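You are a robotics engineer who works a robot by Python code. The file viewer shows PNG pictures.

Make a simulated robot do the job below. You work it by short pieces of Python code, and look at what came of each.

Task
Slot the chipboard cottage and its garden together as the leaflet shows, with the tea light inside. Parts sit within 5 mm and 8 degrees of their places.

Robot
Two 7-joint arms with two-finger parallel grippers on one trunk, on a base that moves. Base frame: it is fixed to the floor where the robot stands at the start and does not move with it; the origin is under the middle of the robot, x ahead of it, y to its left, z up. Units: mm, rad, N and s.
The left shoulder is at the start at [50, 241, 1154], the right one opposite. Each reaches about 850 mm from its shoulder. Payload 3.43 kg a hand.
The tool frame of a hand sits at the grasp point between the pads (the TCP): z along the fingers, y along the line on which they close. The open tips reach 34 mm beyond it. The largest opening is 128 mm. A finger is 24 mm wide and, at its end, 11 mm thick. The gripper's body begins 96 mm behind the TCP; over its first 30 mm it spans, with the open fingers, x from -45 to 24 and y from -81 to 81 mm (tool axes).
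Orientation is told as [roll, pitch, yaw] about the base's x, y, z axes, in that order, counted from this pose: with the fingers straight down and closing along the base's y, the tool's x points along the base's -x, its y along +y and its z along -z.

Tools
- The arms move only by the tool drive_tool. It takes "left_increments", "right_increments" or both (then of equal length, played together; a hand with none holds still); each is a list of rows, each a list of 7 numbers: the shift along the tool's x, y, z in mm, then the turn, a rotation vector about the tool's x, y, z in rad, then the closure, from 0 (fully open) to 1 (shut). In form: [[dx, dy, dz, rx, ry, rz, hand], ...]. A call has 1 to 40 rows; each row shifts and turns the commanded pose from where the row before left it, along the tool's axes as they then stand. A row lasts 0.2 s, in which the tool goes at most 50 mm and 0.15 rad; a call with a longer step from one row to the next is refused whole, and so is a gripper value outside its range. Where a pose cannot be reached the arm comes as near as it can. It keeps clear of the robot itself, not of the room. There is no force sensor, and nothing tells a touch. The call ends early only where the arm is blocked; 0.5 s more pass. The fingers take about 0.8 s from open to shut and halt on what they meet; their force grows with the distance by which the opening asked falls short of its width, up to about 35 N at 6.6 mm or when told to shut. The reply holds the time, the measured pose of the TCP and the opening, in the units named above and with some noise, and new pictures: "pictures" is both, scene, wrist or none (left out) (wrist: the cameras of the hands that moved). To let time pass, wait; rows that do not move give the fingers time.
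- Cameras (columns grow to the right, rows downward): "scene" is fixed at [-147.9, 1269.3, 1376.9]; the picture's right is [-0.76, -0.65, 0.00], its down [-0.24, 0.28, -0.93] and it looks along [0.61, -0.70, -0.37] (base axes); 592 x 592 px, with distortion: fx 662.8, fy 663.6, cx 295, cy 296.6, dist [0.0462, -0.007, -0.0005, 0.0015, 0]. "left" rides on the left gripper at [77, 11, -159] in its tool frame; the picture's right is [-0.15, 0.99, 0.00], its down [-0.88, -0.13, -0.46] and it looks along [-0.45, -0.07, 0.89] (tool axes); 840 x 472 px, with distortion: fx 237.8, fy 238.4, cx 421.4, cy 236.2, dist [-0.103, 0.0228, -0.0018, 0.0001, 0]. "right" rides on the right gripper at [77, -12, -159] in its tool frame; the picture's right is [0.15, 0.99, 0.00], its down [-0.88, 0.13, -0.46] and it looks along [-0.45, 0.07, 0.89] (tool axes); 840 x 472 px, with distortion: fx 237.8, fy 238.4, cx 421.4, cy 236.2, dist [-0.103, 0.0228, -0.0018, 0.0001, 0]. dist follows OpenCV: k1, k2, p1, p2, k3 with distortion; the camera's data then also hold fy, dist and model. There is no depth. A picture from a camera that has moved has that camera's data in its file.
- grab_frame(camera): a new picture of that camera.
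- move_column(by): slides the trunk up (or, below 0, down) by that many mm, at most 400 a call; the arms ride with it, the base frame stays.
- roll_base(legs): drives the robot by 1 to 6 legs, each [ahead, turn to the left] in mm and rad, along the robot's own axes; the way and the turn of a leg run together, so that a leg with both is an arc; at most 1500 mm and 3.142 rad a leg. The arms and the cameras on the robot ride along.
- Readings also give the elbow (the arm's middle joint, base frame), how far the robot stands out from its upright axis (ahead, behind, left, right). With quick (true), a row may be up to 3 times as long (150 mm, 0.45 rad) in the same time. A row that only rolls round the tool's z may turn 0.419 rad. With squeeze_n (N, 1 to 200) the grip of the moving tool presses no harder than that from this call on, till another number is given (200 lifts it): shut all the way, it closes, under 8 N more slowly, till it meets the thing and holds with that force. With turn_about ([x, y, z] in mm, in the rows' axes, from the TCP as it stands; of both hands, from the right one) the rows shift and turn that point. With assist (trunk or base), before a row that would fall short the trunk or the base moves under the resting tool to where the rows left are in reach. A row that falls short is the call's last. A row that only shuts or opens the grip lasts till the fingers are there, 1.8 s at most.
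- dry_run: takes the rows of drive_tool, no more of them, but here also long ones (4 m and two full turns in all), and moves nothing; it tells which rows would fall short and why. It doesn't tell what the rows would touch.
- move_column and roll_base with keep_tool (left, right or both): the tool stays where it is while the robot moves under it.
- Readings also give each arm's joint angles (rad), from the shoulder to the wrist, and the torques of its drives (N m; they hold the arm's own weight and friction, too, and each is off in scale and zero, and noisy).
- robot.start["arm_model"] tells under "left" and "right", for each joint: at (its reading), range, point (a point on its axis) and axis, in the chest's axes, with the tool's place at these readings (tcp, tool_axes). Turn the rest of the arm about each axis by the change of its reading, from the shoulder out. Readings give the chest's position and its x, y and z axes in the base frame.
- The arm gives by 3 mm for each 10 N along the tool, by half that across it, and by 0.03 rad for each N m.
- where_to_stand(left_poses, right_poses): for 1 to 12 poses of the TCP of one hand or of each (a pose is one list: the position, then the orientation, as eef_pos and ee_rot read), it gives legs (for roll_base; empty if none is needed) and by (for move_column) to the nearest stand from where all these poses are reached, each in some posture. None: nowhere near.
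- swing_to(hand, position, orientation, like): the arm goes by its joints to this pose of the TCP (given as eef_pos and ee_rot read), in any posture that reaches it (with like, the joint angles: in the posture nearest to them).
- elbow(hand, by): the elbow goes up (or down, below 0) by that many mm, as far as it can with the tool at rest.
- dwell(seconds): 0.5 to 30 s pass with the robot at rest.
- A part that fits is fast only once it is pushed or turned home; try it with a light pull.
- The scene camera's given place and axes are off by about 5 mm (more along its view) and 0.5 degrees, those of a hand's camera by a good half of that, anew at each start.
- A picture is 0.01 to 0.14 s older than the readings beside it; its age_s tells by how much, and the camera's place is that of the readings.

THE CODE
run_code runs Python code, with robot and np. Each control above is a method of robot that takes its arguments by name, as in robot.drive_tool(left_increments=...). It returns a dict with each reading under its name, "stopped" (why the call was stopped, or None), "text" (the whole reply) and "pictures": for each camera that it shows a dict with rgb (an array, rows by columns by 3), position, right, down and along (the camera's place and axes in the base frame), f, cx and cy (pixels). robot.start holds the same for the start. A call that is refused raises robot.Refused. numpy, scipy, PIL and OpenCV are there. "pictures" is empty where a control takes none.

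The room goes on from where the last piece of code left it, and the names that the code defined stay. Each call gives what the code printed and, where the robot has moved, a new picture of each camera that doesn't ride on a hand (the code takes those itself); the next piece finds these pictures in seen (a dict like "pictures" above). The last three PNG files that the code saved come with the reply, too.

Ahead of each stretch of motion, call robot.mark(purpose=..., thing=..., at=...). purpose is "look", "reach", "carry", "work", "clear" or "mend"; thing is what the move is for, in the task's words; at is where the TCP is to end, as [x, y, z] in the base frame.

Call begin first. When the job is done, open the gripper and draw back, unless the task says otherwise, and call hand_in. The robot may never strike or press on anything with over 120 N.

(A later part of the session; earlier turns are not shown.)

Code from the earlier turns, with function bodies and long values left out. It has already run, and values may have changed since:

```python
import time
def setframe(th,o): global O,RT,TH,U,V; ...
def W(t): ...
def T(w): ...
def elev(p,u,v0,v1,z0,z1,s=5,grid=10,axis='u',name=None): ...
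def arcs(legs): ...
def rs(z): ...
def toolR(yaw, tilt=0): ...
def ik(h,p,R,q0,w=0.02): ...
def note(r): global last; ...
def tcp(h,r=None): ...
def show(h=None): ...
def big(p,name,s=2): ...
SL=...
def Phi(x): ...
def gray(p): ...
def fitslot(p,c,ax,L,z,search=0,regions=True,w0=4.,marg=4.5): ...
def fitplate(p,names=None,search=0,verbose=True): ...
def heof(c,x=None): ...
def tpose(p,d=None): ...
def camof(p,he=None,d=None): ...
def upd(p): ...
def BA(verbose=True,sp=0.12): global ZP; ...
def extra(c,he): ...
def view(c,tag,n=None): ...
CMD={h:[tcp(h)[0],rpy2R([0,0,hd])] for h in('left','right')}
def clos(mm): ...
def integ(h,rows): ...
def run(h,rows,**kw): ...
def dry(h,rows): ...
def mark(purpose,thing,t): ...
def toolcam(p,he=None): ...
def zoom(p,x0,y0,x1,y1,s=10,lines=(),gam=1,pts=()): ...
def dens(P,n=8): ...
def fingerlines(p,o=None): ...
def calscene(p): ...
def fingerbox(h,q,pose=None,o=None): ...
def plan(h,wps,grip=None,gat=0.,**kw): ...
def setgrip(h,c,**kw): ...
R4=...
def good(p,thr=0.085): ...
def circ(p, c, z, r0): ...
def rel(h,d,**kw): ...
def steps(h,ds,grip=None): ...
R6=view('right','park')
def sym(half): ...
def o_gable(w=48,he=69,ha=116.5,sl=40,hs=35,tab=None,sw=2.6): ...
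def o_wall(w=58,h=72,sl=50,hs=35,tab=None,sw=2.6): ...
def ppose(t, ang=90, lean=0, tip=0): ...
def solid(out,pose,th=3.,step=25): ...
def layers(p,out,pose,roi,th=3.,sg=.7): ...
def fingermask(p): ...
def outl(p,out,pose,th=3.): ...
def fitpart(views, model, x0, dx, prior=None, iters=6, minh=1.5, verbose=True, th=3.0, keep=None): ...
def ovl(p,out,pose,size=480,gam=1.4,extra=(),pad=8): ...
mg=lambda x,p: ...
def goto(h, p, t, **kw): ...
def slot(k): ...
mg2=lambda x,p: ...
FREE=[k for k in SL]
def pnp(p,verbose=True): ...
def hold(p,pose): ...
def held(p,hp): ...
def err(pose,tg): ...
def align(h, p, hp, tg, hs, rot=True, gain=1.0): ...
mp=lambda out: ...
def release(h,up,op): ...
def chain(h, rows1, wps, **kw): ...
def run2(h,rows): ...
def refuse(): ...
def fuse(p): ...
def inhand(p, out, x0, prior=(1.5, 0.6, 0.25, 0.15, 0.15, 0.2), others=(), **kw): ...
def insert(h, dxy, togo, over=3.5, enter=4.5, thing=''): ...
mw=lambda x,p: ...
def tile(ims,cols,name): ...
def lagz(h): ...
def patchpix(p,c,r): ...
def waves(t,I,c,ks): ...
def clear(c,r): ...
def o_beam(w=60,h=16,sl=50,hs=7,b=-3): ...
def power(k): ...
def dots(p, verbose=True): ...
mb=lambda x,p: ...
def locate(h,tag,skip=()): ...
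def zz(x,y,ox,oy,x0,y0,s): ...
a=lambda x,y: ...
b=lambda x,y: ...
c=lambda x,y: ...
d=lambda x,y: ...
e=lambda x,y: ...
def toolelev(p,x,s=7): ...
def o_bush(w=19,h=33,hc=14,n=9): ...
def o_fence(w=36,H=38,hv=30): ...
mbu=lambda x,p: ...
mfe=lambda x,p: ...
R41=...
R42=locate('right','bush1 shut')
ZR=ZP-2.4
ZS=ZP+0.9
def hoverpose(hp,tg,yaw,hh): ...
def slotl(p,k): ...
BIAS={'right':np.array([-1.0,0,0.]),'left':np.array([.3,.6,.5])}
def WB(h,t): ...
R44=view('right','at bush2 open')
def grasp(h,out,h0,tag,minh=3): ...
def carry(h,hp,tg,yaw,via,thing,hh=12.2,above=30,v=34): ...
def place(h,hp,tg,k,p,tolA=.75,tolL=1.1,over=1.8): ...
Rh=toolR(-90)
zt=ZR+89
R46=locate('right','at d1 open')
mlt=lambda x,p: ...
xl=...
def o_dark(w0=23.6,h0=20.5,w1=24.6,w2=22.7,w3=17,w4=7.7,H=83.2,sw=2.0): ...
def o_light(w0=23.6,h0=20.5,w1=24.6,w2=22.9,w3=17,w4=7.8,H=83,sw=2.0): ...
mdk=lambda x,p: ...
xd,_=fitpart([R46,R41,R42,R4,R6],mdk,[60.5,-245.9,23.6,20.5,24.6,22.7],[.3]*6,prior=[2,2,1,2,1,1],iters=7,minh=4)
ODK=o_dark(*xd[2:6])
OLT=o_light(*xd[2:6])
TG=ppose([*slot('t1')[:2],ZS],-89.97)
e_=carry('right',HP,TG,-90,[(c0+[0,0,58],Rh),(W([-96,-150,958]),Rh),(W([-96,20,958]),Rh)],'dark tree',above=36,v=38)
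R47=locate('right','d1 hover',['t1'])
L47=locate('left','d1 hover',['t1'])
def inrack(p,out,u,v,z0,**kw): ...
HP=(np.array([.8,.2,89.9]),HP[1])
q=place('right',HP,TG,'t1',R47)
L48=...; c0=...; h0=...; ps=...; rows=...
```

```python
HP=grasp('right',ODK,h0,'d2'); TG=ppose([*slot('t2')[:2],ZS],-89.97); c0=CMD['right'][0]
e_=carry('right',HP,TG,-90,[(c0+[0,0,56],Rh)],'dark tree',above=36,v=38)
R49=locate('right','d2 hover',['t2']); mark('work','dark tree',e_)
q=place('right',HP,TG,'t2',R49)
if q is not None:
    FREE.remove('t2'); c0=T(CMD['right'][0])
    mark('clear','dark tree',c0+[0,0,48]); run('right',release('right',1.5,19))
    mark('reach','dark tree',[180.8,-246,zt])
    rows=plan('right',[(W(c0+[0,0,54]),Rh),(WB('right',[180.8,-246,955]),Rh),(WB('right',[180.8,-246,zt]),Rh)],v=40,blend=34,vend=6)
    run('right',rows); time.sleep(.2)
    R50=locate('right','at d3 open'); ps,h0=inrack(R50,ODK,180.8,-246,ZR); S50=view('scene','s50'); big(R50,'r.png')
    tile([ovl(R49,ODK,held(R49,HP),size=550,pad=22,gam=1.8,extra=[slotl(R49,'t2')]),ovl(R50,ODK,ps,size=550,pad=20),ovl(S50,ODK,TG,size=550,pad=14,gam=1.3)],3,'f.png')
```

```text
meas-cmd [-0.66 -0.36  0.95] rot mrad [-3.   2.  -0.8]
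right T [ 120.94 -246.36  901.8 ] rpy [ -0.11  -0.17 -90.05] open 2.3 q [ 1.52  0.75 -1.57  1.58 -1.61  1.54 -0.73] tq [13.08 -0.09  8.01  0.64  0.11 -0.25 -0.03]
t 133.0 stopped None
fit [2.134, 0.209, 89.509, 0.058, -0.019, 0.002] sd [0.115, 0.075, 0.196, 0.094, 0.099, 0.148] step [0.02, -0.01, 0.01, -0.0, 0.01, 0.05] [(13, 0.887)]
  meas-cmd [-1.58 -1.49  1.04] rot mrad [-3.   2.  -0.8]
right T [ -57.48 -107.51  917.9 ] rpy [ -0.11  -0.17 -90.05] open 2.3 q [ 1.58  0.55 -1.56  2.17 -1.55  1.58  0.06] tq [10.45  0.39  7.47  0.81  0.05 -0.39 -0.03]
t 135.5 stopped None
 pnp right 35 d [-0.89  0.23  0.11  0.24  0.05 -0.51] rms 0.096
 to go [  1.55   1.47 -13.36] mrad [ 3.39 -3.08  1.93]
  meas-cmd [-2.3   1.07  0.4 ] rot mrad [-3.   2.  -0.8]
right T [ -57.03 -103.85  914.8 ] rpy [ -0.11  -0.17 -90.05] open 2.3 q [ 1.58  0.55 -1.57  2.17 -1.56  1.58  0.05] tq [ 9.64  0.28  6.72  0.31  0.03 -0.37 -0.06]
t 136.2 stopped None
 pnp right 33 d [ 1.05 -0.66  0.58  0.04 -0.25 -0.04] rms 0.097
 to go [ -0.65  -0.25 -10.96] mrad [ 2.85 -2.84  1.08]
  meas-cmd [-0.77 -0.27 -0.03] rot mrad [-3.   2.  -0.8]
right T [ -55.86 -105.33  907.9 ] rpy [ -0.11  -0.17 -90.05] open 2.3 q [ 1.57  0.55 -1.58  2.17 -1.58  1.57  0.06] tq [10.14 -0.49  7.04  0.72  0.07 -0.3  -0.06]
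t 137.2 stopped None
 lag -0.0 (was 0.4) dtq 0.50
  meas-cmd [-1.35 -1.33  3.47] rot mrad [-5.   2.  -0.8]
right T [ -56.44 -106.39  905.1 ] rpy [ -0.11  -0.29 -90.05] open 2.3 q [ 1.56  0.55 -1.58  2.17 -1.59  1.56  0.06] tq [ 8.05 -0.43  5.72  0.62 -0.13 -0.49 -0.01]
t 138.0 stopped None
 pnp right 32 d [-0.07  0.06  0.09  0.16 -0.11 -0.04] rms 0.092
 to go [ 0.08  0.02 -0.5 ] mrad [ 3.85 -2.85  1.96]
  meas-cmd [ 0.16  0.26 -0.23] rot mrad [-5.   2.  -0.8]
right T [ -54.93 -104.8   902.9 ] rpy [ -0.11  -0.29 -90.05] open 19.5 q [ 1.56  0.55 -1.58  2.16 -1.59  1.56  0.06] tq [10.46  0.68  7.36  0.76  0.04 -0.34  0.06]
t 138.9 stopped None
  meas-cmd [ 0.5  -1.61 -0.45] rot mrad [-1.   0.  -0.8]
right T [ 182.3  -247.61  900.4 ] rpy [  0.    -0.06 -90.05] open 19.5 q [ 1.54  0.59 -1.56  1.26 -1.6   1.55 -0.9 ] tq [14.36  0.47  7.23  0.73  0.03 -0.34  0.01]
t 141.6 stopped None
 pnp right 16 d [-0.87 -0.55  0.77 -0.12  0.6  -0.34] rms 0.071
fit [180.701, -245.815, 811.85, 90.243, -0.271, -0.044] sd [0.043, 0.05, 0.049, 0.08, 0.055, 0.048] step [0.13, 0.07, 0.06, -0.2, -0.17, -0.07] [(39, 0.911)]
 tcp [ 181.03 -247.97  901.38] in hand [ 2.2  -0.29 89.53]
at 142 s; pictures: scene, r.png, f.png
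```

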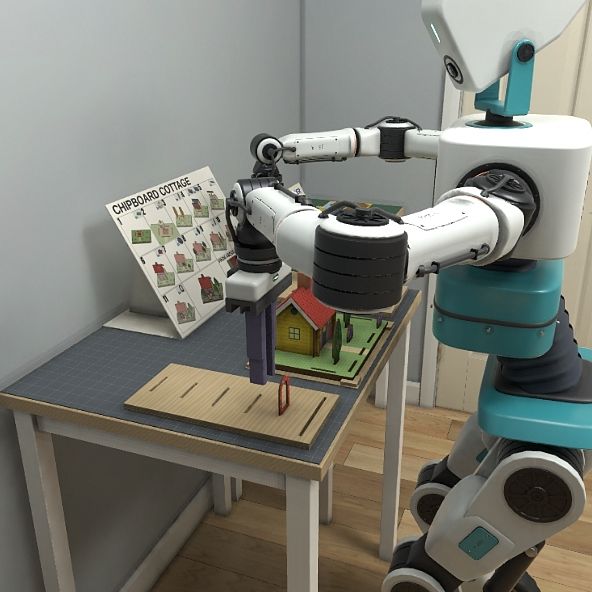

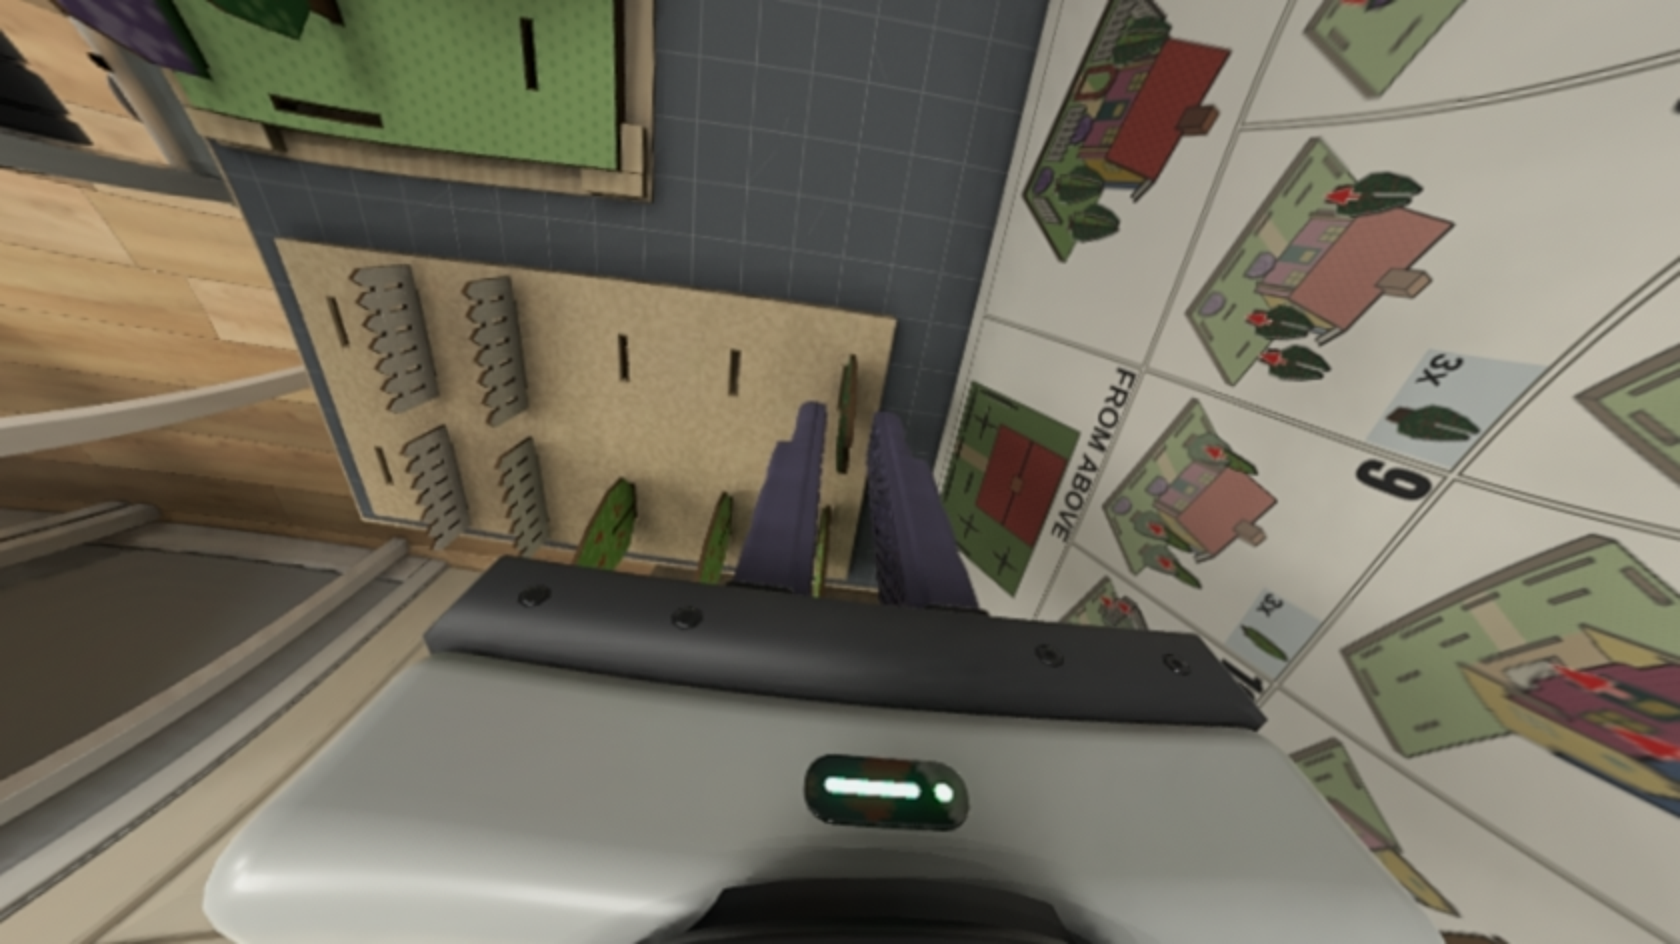

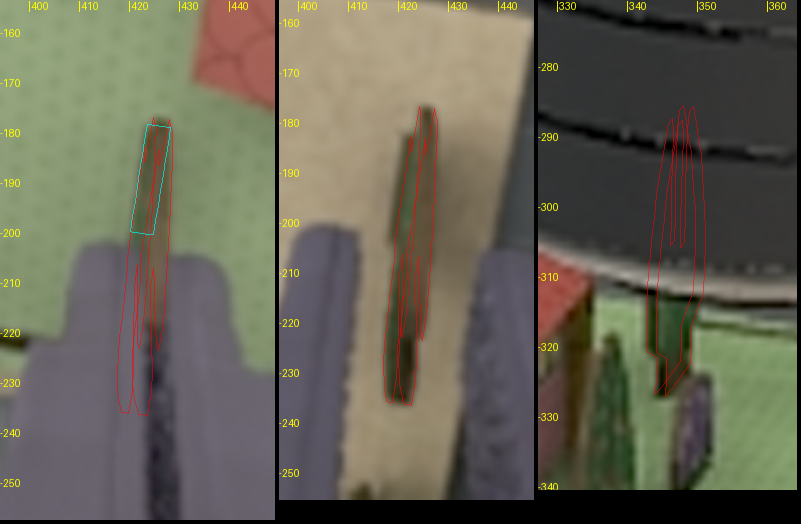

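```python
HP=grasp('right',ODK,h0,'d3'); TG=ppose([*slot('t3')[:2],ZS],-89.97); c0=CMD['right'][0]; BIAS['right']=np.array([-.9,-.6,.3])
e_=carry('right',HP,TG,-90,[(c0+[0,0,48],Rh)],'dark tree',above=32,v=36)
R51=locate('right','d3 hover',['t3']); mark('work','dark tree',e_)
q=place('right',HP,TG,'t3',R51); R51in=q
ZL=ZR-8; zl=ZL+50+34
if q is not None:
    FREE.remove('t3'); c0=T(CMD['right'][0])
    mark('clear','dark tree',c0+[0,0,48]); run('right',release('right',1.5,19))
    mark('reach','light tree half',[60.6,-352.3,zl])
    rows=plan('right',[(W(c0+[0,0,52]),Rh),(WB('right',[60.6,-352.3,950]),Rh),(WB('right',[60.6,-352.3,zl]),Rh)],v=40,blend=34,vend=6)
    run('right',rows); time.sleep(.2)
    R52=locate('right','at l1 open'); ps,h0=inrack(R52,OLT,60.6,-336.2,ZL,minh=11); S52=view('scene','s52'); L52=locate('left','three dark')
    tile([ovl(R52,OLT,ps,size=550,pad=20),zoom(S52,310,280,400,380,6,[(l,(255,0,0,110)) for k in('t1','t2','t3') for l in outl(S52,ODK,ppose([*slot(k)[:2],ZS],90))],1.3)],3,'f.png')
```

```text
meas-cmd [-1.65 -1.7   0.55] rot mrad [-1.   0.  -0.8]
right T [ 180.15 -247.7   901.4 ] rpy [  0.    -0.06 -90.05] open 2.3 q [ 1.54  0.59 -1.56  1.26 -1.6   1.55 -0.9 ] tq [15.07 -0.37  7.47  0.35  0.11 -0.34 -0.01]
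t 142.4 stopped None
fit [1.507, 0.326, 89.451, 0.048, 0.016, 0.008] sd [0.116, 0.085, 0.197, 0.095, 0.099, 0.148] step [-0.01, 0.0, -0.01, -0.01, -0.01, 0.01] [(13, 0.815)]
  meas-cmd [ 0.04 -0.51 -0.9 ] rot mrad [-1.   0.  -0.8]
right T [  23.93 -117.2   915.6 ] rpy [  0.    -0.06 -90.05] open 2.3 q [ 1.55  0.55 -1.55  1.9  -1.58  1.58 -0.21] tq [11.61  0.47  7.64  0.82  0.01 -0.39  0.06]
t 145.0 stopped None
 pnp right 20 d [-0.43 -0.29  0.96  0.1   0.27  0.21] rms 0.054
 to go [  0.36   0.12 -12.36] mrad [ 0.2  -0.71  0.65]
  meas-cmd [ 0.58 -1.48 -0.64] rot mrad [-1.   0.  -0.8]
right T [  24.67 -118.1   908.  ] rpy [  0.    -0.06 -90.05] open 2.3 q [ 1.54  0.55 -1.56  1.9  -1.6   1.57 -0.21] tq [11.95 -0.28  7.84  0.31  0.08 -0.36 -0.05]
t 146.0 stopped None
 lag -0.6 (was -0.9) dtq 0.34
  meas-cmd [-0.49  0.28  1.86] rot mrad [-1.   0.  -0.8]
right T [  23.6  -116.34  904.2 ] rpy [  0.    -0.06 -90.05] open 2.3 q [ 1.53  0.55 -1.57  1.9  -1.61  1.56 -0.21] tq [10.56 -0.26  6.89  0.76 -0.01 -0.4   0.04]
t 146.8 stopped None
 pnp right 19 d [ 0.22 -0.81  0.53 -0.06  0.    0.04] rms 0.073
 to go [-0.38 -0.18  0.09] mrad [0.41 0.43 0.57]
  meas-cmd [-0.59  0.31  0.26] rot mrad [-1.   0.  -0.8]
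right T [  23.5  -116.31  904.1 ] rpy [  0.    -0.06 -90.05] open 19.4 q [ 1.53  0.55 -1.57  1.9  -1.61  1.56 -0.21] tq [11.67  0.17  8.02  0.9   0.06 -0.36 -0.03]
t 147.5 stopped None
  meas-cmd [-1.55 -0.09 -0.85] rot mrad [-1.   0.  -0.8]
right T [  59.95 -351.79  886.7 ] rpy [  0.    -0.06 -90.05] open 19.4 q [ 1.49  1.12 -1.56  1.82 -1.62  1.52 -0.86] tq [ 9.66  1.16  7.51  0.41  0.03 -0.38 -0.03]
t 150.2 stopped None
fit [61.083, -334.855, 803.867, 90.031, -0.066, 0.019] sd [0.056, 0.065, 0.049, 0.068, 0.098, 0.049] step [0.03, -0.01, 0.0, -0.04, -0.06, -0.0] [(47, 0.872)]
 tcp [  59.89 -351.59  886.75] in hand [16.82  1.15 82.86]
 pnp left 23 d [ 0.13 -0.38  0.39 -0.54 -0.08 -0.38] rms 0.057
at 150 s; pictures: scene, f.png
```

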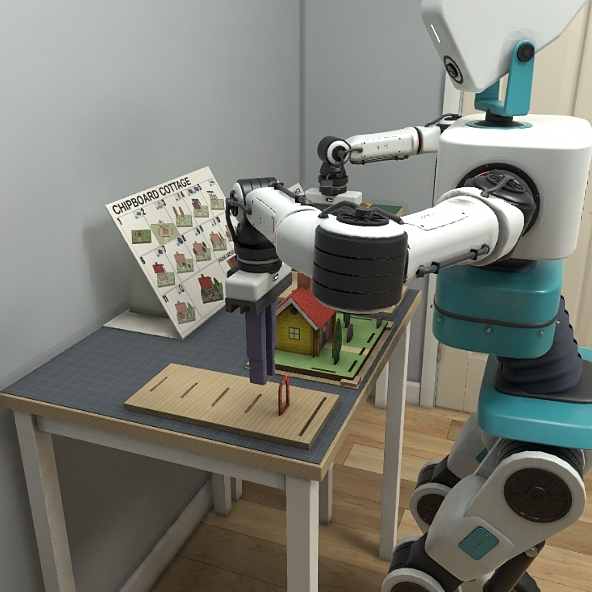

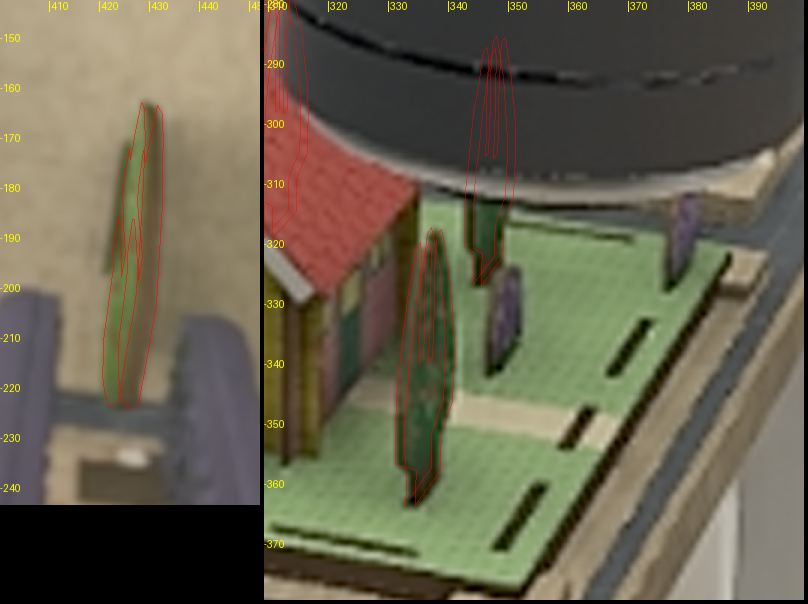

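```python
HP=grasp('right',OLT,h0,'l1',minh=11); c0=CMD['right'][0]
TG=ppose([*slot('t1')[:2],ZS],-179.97)
via=[(c0+[0,0,75],toolR(-90)),(W([-30,-230,1003]),toolR(-118)),(W([-104,-90,1003]),toolR(-155))]
ph,R_=hoverpose(HP,TG,-180,88); print(T(ph))
t_=robot.dry_run(right_increments=plan('right',via+[(ph+[0,0,18],R_),(ph,R_),(ph-[0,0,88],R_)]))['text']; print(t_)
if 'every row' in t_:
    ph,R_=hoverpose(HP,TG,-180,88); mark('carry','light tree half',T(ph)-[0,0,88]); ph=ph-RT@BIAS['right']
    run('right',plan('right',via+[(ph+[0,0,18],R_),(ph,R_)],v=38,w=.14,blend=30,vend=5)); time.sleep(.3)
    R53=locate('right','l1 hover'); L53=locate('left','l1 hover'); S53=view('scene','s53'); lp=held(R53,HP); err(lp,TG); big(R53,'r.png')
    DP=ppose([*slot('t1')[:2],ZS],90.03)
    ex=lambda p:[(l,(0,255,255,130)) for l in outl(p,ODK,DP)]
    tile([ovl(R53,OLT,lp,size=700,pad=30,gam=1.7,extra=ex(R53)),ovl(L53,OLT,lp,size=900,pad=25,gam=1.7,extra=ex(L53))],2,'f.png')
```

```text
meas-cmd [-1.01 -0.07 -0.55] rot mrad [ 0.  -3.   1.2]
right T [  60.49 -351.77  887.  ] rpy [  0.17   0.   -89.93] open 1.8 q [ 1.49  1.12 -1.56  1.82 -1.62  1.52 -0.86] tq [ 9.19  0.45  7.35  0.95  0.14 -0.22  0.03]
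t 150.9 stopped None
fit [16.995, 0.614, 82.986, -0.149, 0.08, 0.125] sd [0.072, 0.062, 0.191, 0.076, 0.097, 0.137] step [0.02, 0.02, 0.01, -0.03, 0.09, -0.02] [(26, 0.889)]
[-102.02   56.71  986.14]
every row is in reach
  meas-cmd [-1.63 -0.45  0.36] rot mrad [-3.  3.  1.]
right T [-102.75   56.86  986.2 ] rpy [   0.17   -0.17 -179.94] open 2.1 q [ 1.87 -0.02 -1.57  1.83 -1.28  1.5   1.85] tq [ 9.77  2.28  7.51 -1.03  0.08 -0.33  0.03]
t 154.9 stopped None
 pnp right 23 d [ 0.1   0.71  0.63  0.05 -0.09 -0.2 ] rms 0.075
 pnp left 22 d [-0.04 -0.23  0.51 -0.72 -0.1  -0.41] rms 0.054
 to go [  0.32  -0.29 -88.82] mrad [ 4.94 -0.27  1.66]
at 155 s; pictures: scene, r.png, f.png
```

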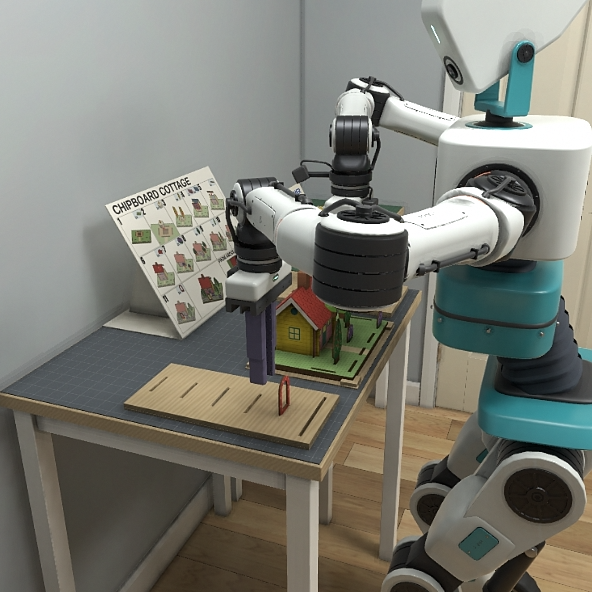

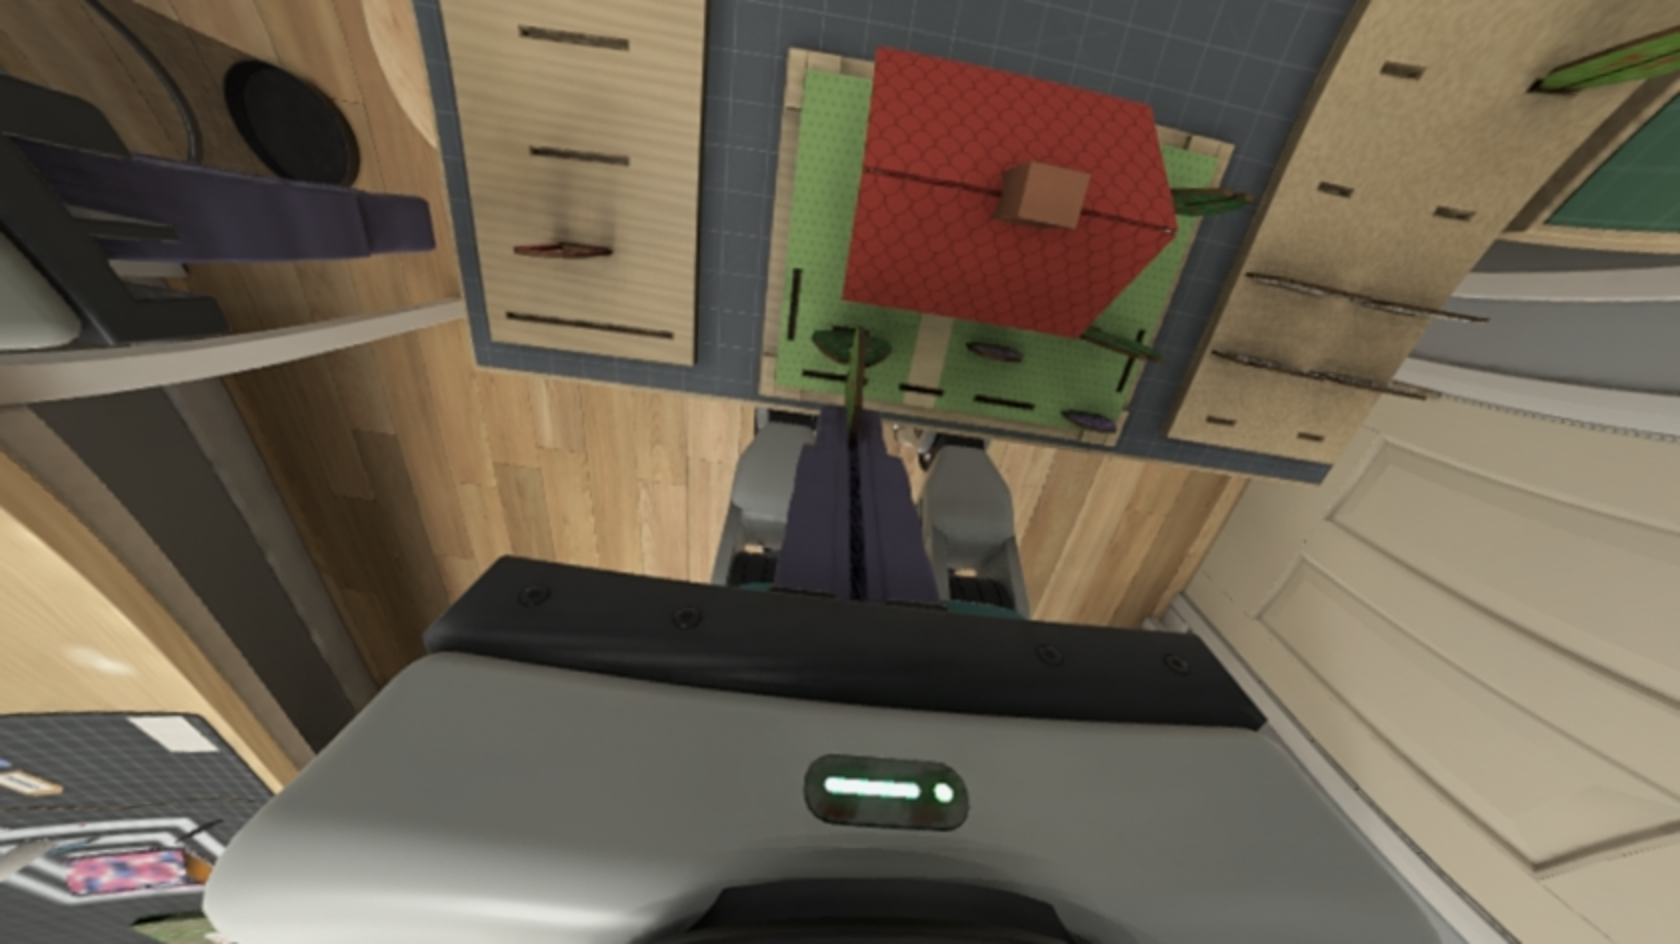

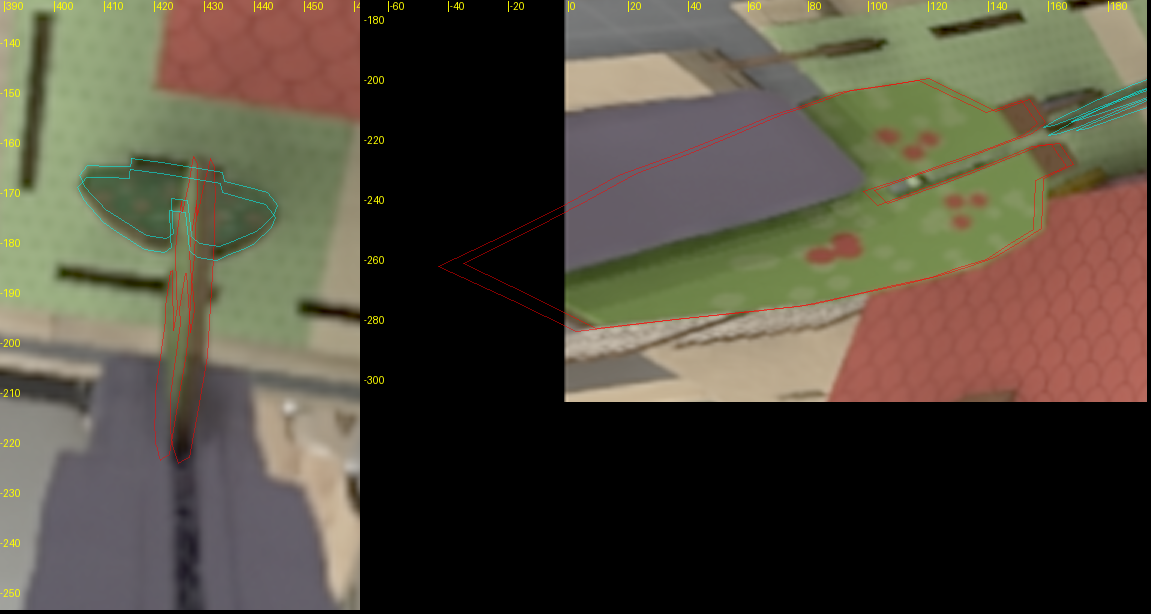

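```python
def darkpose(views,k,keep=None):
    x,_=fitpart(views,mp(ODK),[*slot(k)[:2],ZS,90,0,0],[.3]*6,prior=[.4,.8,.1,.5,1.5,.15],iters=7,minh=13,keep=keep); ps=mp(ODK)(x,0)[1]
    print(' dark',k,'top',T(ps[0]+ps[1]@[0,0,80]),'mid',T(ps[0]+ps[1]@[0,0,43])); return ps
DP=darkpose([R53,L48,L52],'t1',keep=lambda loc,p:(np.abs(loc[:,0])>7)|(p['name']=='left'))
HP2=inhand(R53,OLT,HP[0],prior=(.4,.3,.3,.15,.3,.2),others=[L53],minh=-1,keep=lambda loc,p:(loc[:,2]<50)|(loc[:,0]<0)|(p['name']=='right'))
for hp in(HP,HP2):
    lp=held(R53,hp); print('light bottom',T(lp[0]),'slot top',T(lp[0]+lp[1]@[0,0,43]))
```

```text
fit [-84.991, 55.709, 814.694, 90.523, -0.241, -0.038] sd [0.031, 0.058, 0.054, 0.04, 0.055, 0.098] step [-0.0, -0.14, 0.15, -0.04, 0.0, 0.39] [(23, 0.94), (55, 0.946), (55, 0.952)]
 dark t1 top [-85.18  55.68 894.69] mid [-85.09  55.69 857.69]
fit [17.238, 0.302, 83.304, -0.05, 0.128, -0.037] sd [0.057, 0.06, 0.06, 0.086, 0.125, 0.155] step [-0.09, -0.04, -0.07, 0.07, -0.14, -0.01] [(29, 0.693), (127, 0.601)]
light bottom [-85.35  56.39 903.97] slot top [-85.34  56.6  946.97]
light bottom [-85.11  56.7  903.65] slot top [-85.12  56.87 946.65]
at 155 s; pictures: none, as the robot has not moved
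```

```python
def cross(h,hp,p,DP,tag):
    tg=lambda hh:(DP[0]+DP[1]@[0,0,hh])
    lp=held(p,hp); zseat=ZS; hnow=T(lp[0])[2]-zseat
    d=(tg(80)-lp[0])@RT; print('offset',d[:2],'h',hnow); tq0=last[h+'_joint torques'][0]
    if np.abs(d[:2]).max()>2.5: return None
    run(h,steps(h,[[d[0]*.8,d[1]*.8,-(hnow-85.5)],[0,0,-4],[0,0,-4.5]]))
    if lagz(h)>2.8 and last[h+'_joint torques'][0]-tq0<-1: print('BLOCKED top'); return None
    run(h,steps(h,[[0,0,-8],[0,0,-10],[0,0,-9],[0,0,-5]])); time.sleep(.15)
    q=locate(h,tag+' 45'); lp=held(q,hp); hnow=T(lp[0])[2]-zseat; d=((tg(43)+tg(83))/2-(lp[0]+lp[1]@[0,0,21]))@RT; print('offset',d[:2],'h',hnow)
    if np.abs(d[:2]).max()>1.6 or hnow>49: return None
    run(h,steps(h,[[d[0]*.7,d[1]*.7,-2.5],[0,0,-4],[0,0,-4],[0,0,-4]]))
    if lagz(h)>2.8 and last[h+'_joint torques'][0]-tq0<-1: print('BLOCKED middle'); return None
    rest=hnow-14.5+1.5; run(h,steps(h,[[0,0,-rest*f] for f in(.2,.25,.22,.16,.1,.07)])); time.sleep(.15)
    q=locate(h,tag+' in'); lp=held(q,hp); print('seated at',T(lp[0]),'ZS',ZS,'dtq',last[h+'_joint torques'][0]-tq0); return q
HP=((HP[0]+HP2[0])/2,HP[1]); mark('work','light tree half',T(ph)-[0,0,88])
q=cross('right',HP,R53,DP,'l1')
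L54=locate('left','l1 in'); S54=view('scene','s54')
tile([ovl(L54,OLT,TG,size=800,pad=25,gam=1.7,extra=ex(L54)),ovl(S54,OLT,TG,size=600,pad=12,gam=1.3)],2,'f.png')
```

```text
offset [ 0.05 -0.87] h 88.66342988366068
  meas-cmd [-0.3  -1.3   0.93] rot mrad [-5.    2.99  2.01]
right T [-101.38   55.32  975.1 ] rpy [   0.29   -0.17 -179.89] open 2.1 q [ 1.85 -0.02 -1.59  1.84 -1.31  1.48  1.85] tq [ 9.96  2.39  7.28 -0.7   0.01 -0.29  0.06]
t 156.0 stopped None
  meas-cmd [-0.58 -1.2   0.53] rot mrad [-5.    2.99  2.01]
right T [-101.67   55.42  942.7 ] rpy [   0.29   -0.17 -179.89] open 2.1 q [ 1.8  -0.03 -1.66  1.86 -1.37  1.43  1.86] tq [10.12  1.33  7.64 -0.5   0.04 -0.33  0.03]
t 157.1 stopped None
 pnp right 21 d [-0.35  0.13  0.45 -0.18  0.04 -0.75] rms 0.074
offset [-0.42  0.44] h 44.74359571399043
  meas-cmd [-0.71 -0.62 -0.47] rot mrad [-5.    2.99  2.01]
right T [-102.09   56.31  927.2 ] rpy [   0.29   -0.17 -179.89] open 2.1 q [ 1.78 -0.03 -1.69  1.86 -1.4   1.4   1.87] tq [ 9.91  1.4   7.76 -0.34 -0.01 -0.33  0.04]
t 158.3 stopped None
  meas-cmd [-0.49 -0.59  3.17] rot mrad [-5.  1.  2.]
right T [-101.87   56.34  899.1 ] rpy [   0.29   -0.06 -179.89] open 2.1 q [ 1.74 -0.04 -1.75  1.86 -1.46  1.36  1.89] tq [ 8.5   0.27  6.16 -0.19 -0.03 -0.43  0.03]
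t 159.8 stopped None
 pnp right 19 d [-0.75 -0.11 -0.37  0.19  0.15 -0.64] rms 0.088
seated at [-85.47  55.62 815.41] ZS 815.1490243813371 dtq -1.2699999999999996
 pnp left 15 d [ 0.15 -0.51  0.31 -0.26 -0.01 -0.02] rms 0.070
at 160 s; pictures: scene, f.png
```

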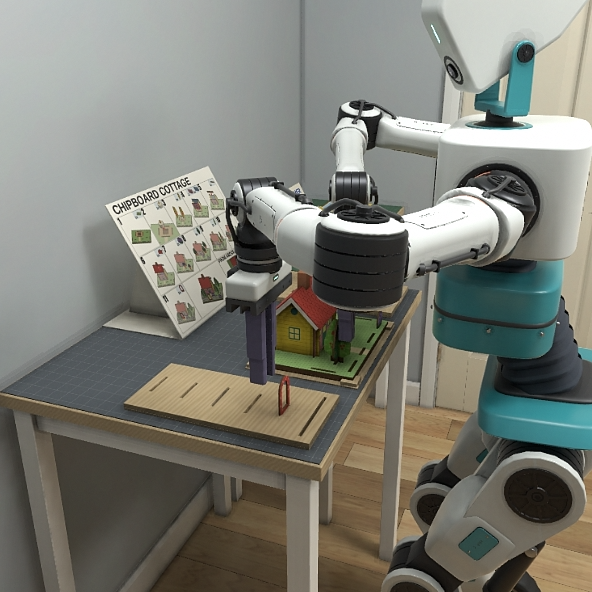

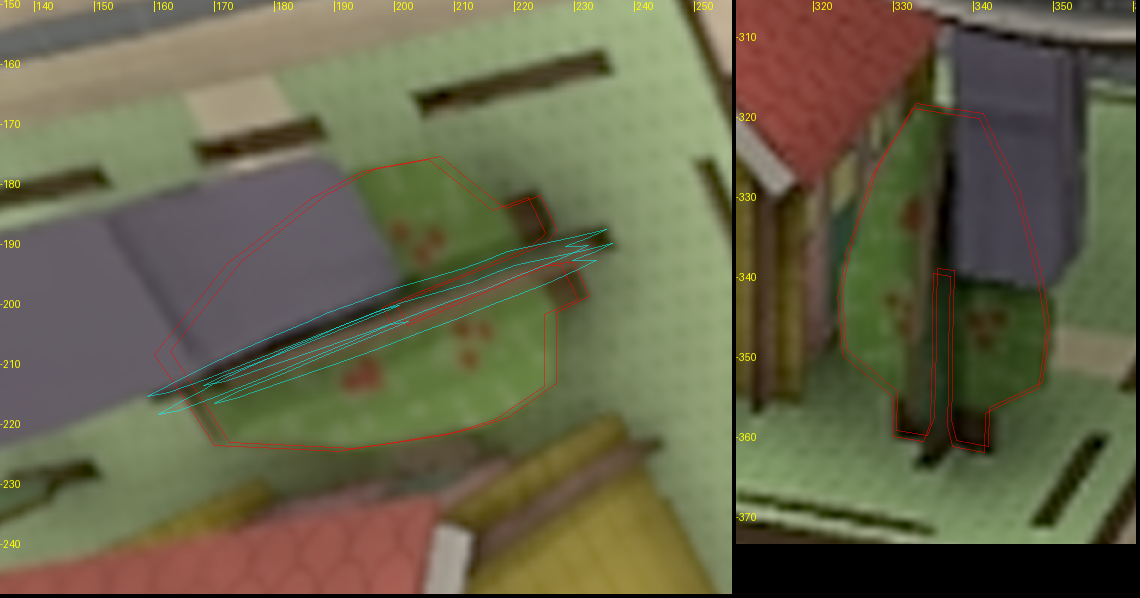

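```python
c0=T(CMD['right'][0])
mark('clear','light tree half',c0+[0,0,55]); run('right',release('right',1.8,19))
mark('reach','light tree half',[120.8,-352.3,zl])
rows=plan('right',[(W(c0+[-1,0,62]),toolR(-180)),(W([-98,-130,960]),toolR(-145)),(WB('right',[120.8,-352.3,950]),Rh),(WB('right',[120.8,-352.3,zl]),Rh)],v=40,w=.14,blend=34,vend=6)
run('right',rows); time.sleep(.2)
R55=locate('right','at l2 open'); ps,h0=inrack(R55,OLT,120.8,-336.2,ZL,minh=11); S55=view('scene','s55')
tile([ovl(R55,OLT,ps,size=550,pad=20),zoom(S55,310,280,400,380,6,[(l,(255,0,0,110)) for l in outl(S55,OLT,TG)],1.3)],3,'f.png')
```

```text
meas-cmd [-0.56 -0.78  0.97] rot mrad [3.   3.   0.99]
right T [-101.94   56.15  898.7 ] rpy [  -0.17   -0.17 -179.94] open 19.1 q [ 1.73 -0.04 -1.74  1.87 -1.47  1.35  1.89] tq [10.64  1.5   7.53 -0.03  0.11 -0.19  0.02]
t 160.9 stopped None
  meas-cmd [-0.07  0.14 -1.15] rot mrad [-0.  -1.  -0.8]
right T [ 121.63 -351.56  886.4 ] rpy [  0.06   0.   -90.05] open 19.1 q [ 1.57  0.95 -1.67  1.54 -1.57  1.47 -0.97] tq [11.96 -0.15  7.83  0.34  0.13 -0.29 -0.04]
t 165.0 stopped None
fit [121.914, -334.73, 803.866, 89.949, -0.105, -0.003] sd [0.083, 0.091, 0.05, 0.109, 0.119, 0.05] step [0.06, -0.03, 0.04, 0.13, -0.07, -0.01] [(45, 0.888)]
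 tcp [ 121.49 -351.47  886.93] in hand [16.72  0.3  83.07]
at 165 s; pictures: scene, f.png
```

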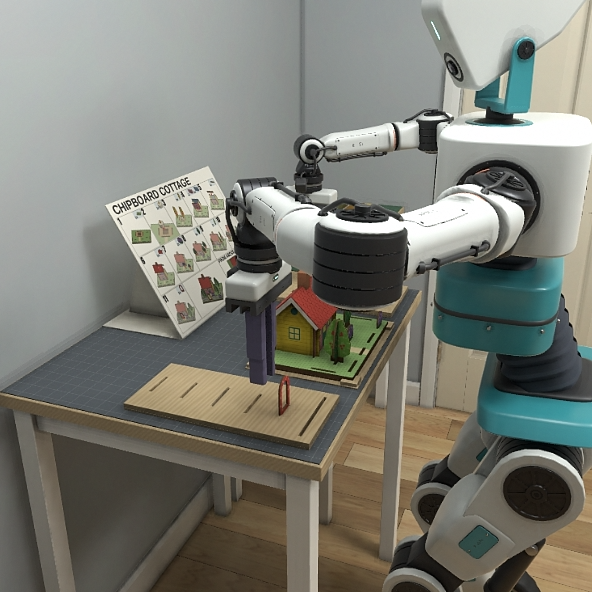

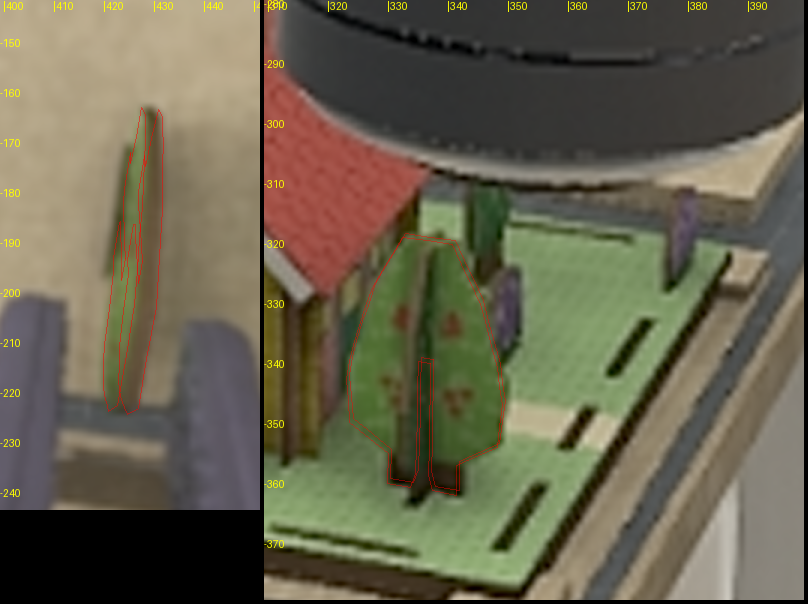

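```python
HP=grasp('right',OLT,h0,'l2',minh=11); HP=(HP[0]+[.1,-.15,.15],HP[1]); c0=CMD['right'][0]
TG=ppose([*slot('t2')[:2],ZS],0.03)
via=[(c0+[0,0,70],toolR(-90)),(W([20,-215,1003]),toolR(-35))]
ph,R_=hoverpose(HP,TG,0,88); print(T(ph)); mark('carry','light tree half',T(ph)-[0,0,88]); ph=ph-RT@BIAS['right']
run('right',plan('right',via+[(ph+[0,0,18],R_),(ph,R_)],v=38,w=.14,blend=30,vend=5)); time.sleep(.3)
R56=locate('right','l2 hover'); lp=held(R56,HP); err(lp,TG)
DP=darkpose([R56,R53,R51],'t2',keep=lambda loc,p:(np.abs(loc[:,0])>7))
tile([ovl(R56,OLT,lp,size=700,pad=30,gam=1.7,extra=ex(R56)),ovl(R53,ODK,DP,size=500,gam=1.7),ovl(R51,ODK,DP,size=600,gam=1.7)],3,'f.png')
```

```text
meas-cmd [-0.1   0.04 -1.15] rot mrad [-0.  -1.  -0.8]
right T [ 121.6  -351.66  886.4 ] rpy [  0.06   0.   -90.05] open 2.0 q [ 1.57  0.95 -1.67  1.54 -1.57  1.47 -0.97] tq [11.57 -0.06  7.92  0.42  0.1  -0.29  0.02]
t 165.5 stopped None
fit [16.817, 0.308, 83.201, 0.097, 0.045, -0.115] sd [0.097, 0.064, 0.189, 0.08, 0.095, 0.137] step [0.06, -0.01, -0.01, 0.03, 0.02, -0.14] [(26, 0.855)]
[ -39.77 -104.05  986.5 ]
  meas-cmd [-1.53 -0.43 -0.4 ] rot mrad [-2.   -0.    0.41]
right T [ -40.4  -103.88  985.8 ] rpy [-0.11  0.    0.02] open 2.0 q [ 1.77  0.54 -1.53  2.08 -1.35  1.61 -1.58] tq [10.29  0.45  7.21 -0.39  0.03 -0.34  0.1 ]
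t 169.0 stopped None
 pnp right 28 d [ 0.27  0.12  0.89  0.18  0.   -0.02] rms 0.051
 to go [  0.62   0.42 -88.28] mrad [ 3.32 -0.48 -1.42]
fit [-56.649, -103.971, 814.65, 89.529, -0.019, -0.14] sd [0.047, 0.051, 0.058, 0.056, 0.071, 0.09] step [0.03, -0.05, 0.03, -0.01, -0.06, 0.07] [(25, 0.924), (33, 0.628), (44, 0.92)]
 dark t2 top [ -56.67 -104.08  894.65] mid [ -56.66 -104.03  857.65]
at 169 s; pictures: scene, f.png
```

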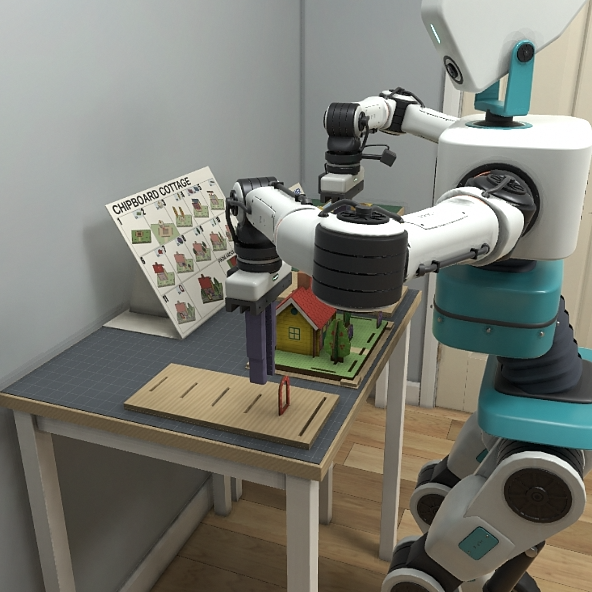

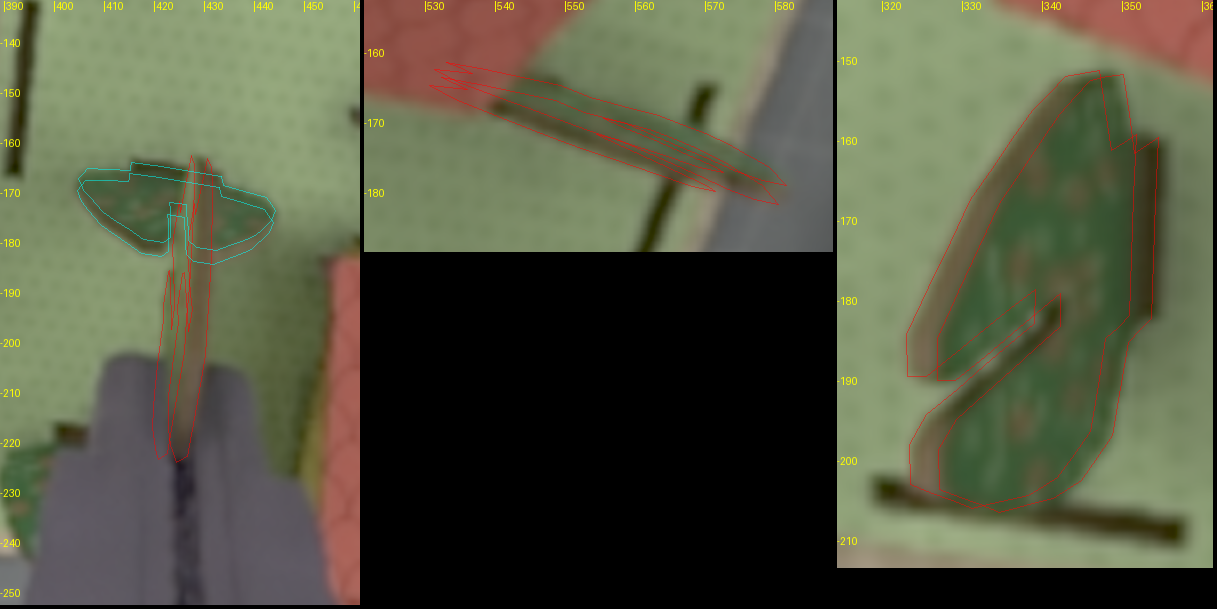

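```python
mark('work','light tree half',T(ph)-[0,0,88])
q=cross('right',HP,R56,DP,'l2')
if q is not None and abs(T(held(q,HP)[0])[2]-ZS)<1.5:
    c0=T(CMD['right'][0])
    mark('clear','light tree half',c0+[0,0,55]); run('right',release('right',1.8,16))
    mark('reach','light tree half',[181,-352.5,zl])
    rows=plan('right',[(W(c0+[1,0,62]),toolR(0)),(W([10,-190,960]),toolR(-30)),(WB('right',[181,-352.5,950]),Rh),(WB('right',[181,-352.5,zl]),Rh)],v=40,w=.14,blend=34,vend=6,grip=clos(20),gat=.4)
    run('right',rows); time.sleep(.2)
    R57=locate('right','at l3 open'); ps,h0=inrack(R57,OLT,181,-336.2,ZL,minh=11); S57=view('scene','s57')
    tile([ovl(R57,OLT,ps,size=550,pad=20),zoom(S57,310,280,400,380,6,[(l,(255,0,0,110)) for l in outl(S57,OLT,TG)],1.3)],3,'f.png')
```

```text
offset [0.64 0.23] h 88.27533338796741
  meas-cmd [-1.68 -0.21 -0.12] rot mrad [0.   0.   0.41]
right T [ -40.04 -103.47  974.8 ] rpy [0.   0.   0.02] open 2.0 q [ 1.75  0.54 -1.54  2.09 -1.38  1.6  -1.58] tq [10.81 -0.02  6.97  0.24  0.03 -0.35  0.02]
t 169.9 stopped None
  meas-cmd [-0.97 -0.89  1.38] rot mrad [-2.    1.    0.41]
right T [ -39.33 -104.15  944.3 ] rpy [-0.11  0.06  0.02] open 2.0 q [ 1.68  0.54 -1.59  2.1  -1.47  1.56 -1.57] tq [10.41  0.55  7.24 -0.07  0.   -0.3   0.06]
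t 171.0 stopped None
 pnp right 27 d [-0.01  0.06 -0.49  0.04  0.   -0.7 ] rms 0.070
offset [-0.08  0.23] h 45.21134087051098
  meas-cmd [-0.64 -1.46  0.68] rot mrad [ 0.    1.   -1.59]
right T [ -39.05 -104.57  929.1 ] rpy [ 0.    0.06 -0.09] open 2.0 q [ 1.66  0.54 -1.61  2.11 -1.51  1.54 -1.57] tq [10.67 -0.11  7.4   0.26  0.06 -0.32  0.02]
t 172.1 stopped None
  meas-cmd [-1.4  -1.83  2.79] rot mrad [-2.   -0.    0.41]
right T [ -39.82 -104.93  899.  ] rpy [-0.11  0.    0.02] open 2.0 q [ 1.6   0.54 -1.66  2.1  -1.58  1.5  -1.57] tq [ 8.45 -0.5   5.82  0.26  0.01 -0.43 -0.04]
t 173.5 stopped None
 pnp right 23 d [ 0.3   0.97 -0.18  0.01 -0.16 -0.63] rms 0.074
seated at [ -56.15 -104.44  815.39] ZS 815.1490243813371 dtq -1.8399999999999999
  meas-cmd [-1.17 -1.17 -0.11] rot mrad [-2.    1.    0.41]
right T [ -39.58 -104.27  897.9 ] rpy [-0.11  0.06  0.02] open 16.1 q [ 1.6   0.54 -1.66  2.11 -1.59  1.5  -1.57] tq [11.3   0.24  7.44  0.51  0.08 -0.2   0.01]
t 174.4 stopped None
  meas-cmd [0.02 0.52 0.65] rot mrad [-4.   2.   0.2]
right T [ 181.92 -351.38  888.2 ] rpy [ -0.11  -0.23 -89.99] open 20.1 q [ 1.57  0.77 -1.67  1.21 -1.54  1.49 -1.13] tq [13.79  0.68  7.19  0.72  0.   -0.39  0.05]
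t 178.2 stopped None
fit [181.848, -334.507, 803.849, 90.135, 0.021, 0.003] sd [0.081, 0.109, 0.05, 0.117, 0.122, 0.05] step [0.01, -0.04, -0.0, 0.04, -0.0, 0.01] [(46, 0.838)]
 tcp [ 181.9  -351.71  888.44] in hand [17.5   0.13 84.53]
at 178 s; pictures: scene, f.png
```

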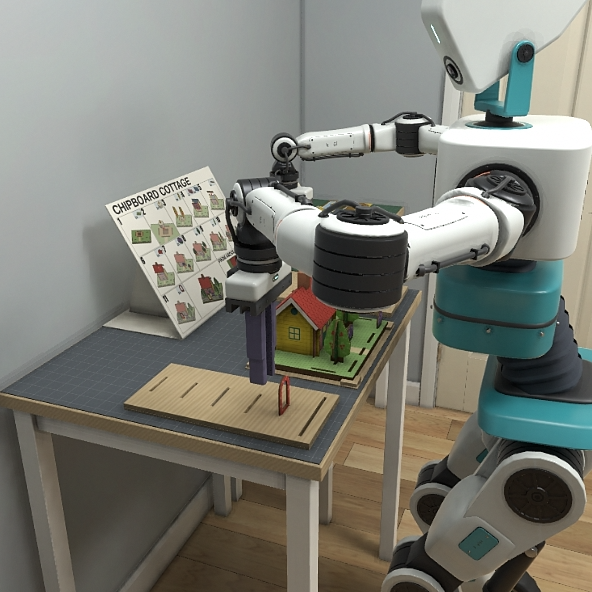

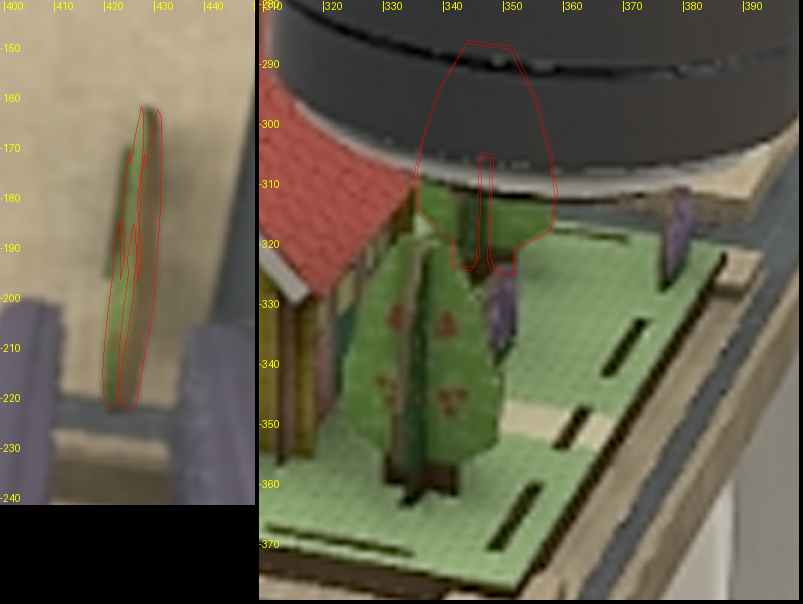

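```python
HP=grasp('right',OLT,h0,'l3',minh=11); HP=(HP[0]+[.1,-.15,.15],HP[1]); c0=CMD['right'][0]
TG=ppose([*slot('t3')[:2],ZS],0.03)
via=[(c0+[0,0,70],toolR(-90)),(W([90,-215,1003]),toolR(-35))]
ph,R_=hoverpose(HP,TG,0,88); print(T(ph)); mark('carry','light tree half',T(ph)-[0,0,88]); ph=ph-RT@BIAS['right']
run('right',plan('right',via+[(ph+[0,0,18],R_),(ph,R_)],v=38,w=.14,blend=30,vend=5)); time.sleep(.3)
R58=locate('right','l3 hover'); lp=held(R58,HP); err(lp,TG)
DP=darkpose([R58],'t3',keep=lambda loc,p:(np.abs(loc[:,0])>7)); big(R58,'r.png')
tile([ovl(R58,OLT,lp,size=700,pad=30,gam=1.7,extra=ex(R58))],3,'f.png')
```

```text
meas-cmd [-0.11  0.46  0.65] rot mrad [-4.   2.   0.2]
right T [ 181.79 -351.44  888.2 ] rpy [ -0.11  -0.23 -89.99] open 2.2 q [ 1.57  0.77 -1.67  1.21 -1.54  1.49 -1.13] tq [13.65 -0.23  7.57  0.45  0.1  -0.25  0.02]
t 179.0 stopped None
fit [17.565, 0.472, 84.571, -0.078, -0.012, -0.16] sd [0.108, 0.065, 0.183, 0.079, 0.098, 0.135] step [0.03, 0.02, 0.03, -0.07, -0.01, -0.05] [(26, 0.9)]
[  40.98 -116.11  987.87]
  meas-cmd [-1.07 -0.11 -0.57] rot mrad [ 6.   -0.   -0.59]
right T [  40.81 -115.62  987.  ] rpy [ 0.34  0.   -0.03] open 2.2 q [ 1.73  0.53 -1.53  1.8  -1.41  1.65 -1.85] tq [11.65  0.54  7.39 -0.84  0.1  -0.29  0.04]
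t 182.6 stopped None
 pnp right 32 d [ 0.39  0.25  0.38  0.14 -0.02 -0.37] rms 0.064
 to go [  0.06  -0.72 -87.76] mrad [-6.69 -0.21 -1.04]
fit [23.658, -115.866, 815.135, 90.082, 3.961, 0.193] sd [0.13, 0.094, 0.098, 0.21, 0.164, 0.127] step [0.24, 0.02, -0.03, -0.09, -0.3, -0.08] [(28, 0.911)]
 dark t3 top [  26.83 -115.71  895.07] mid [  25.36 -115.78  858.1 ]
at 183 s; pictures: scene, r.png, f.png
```

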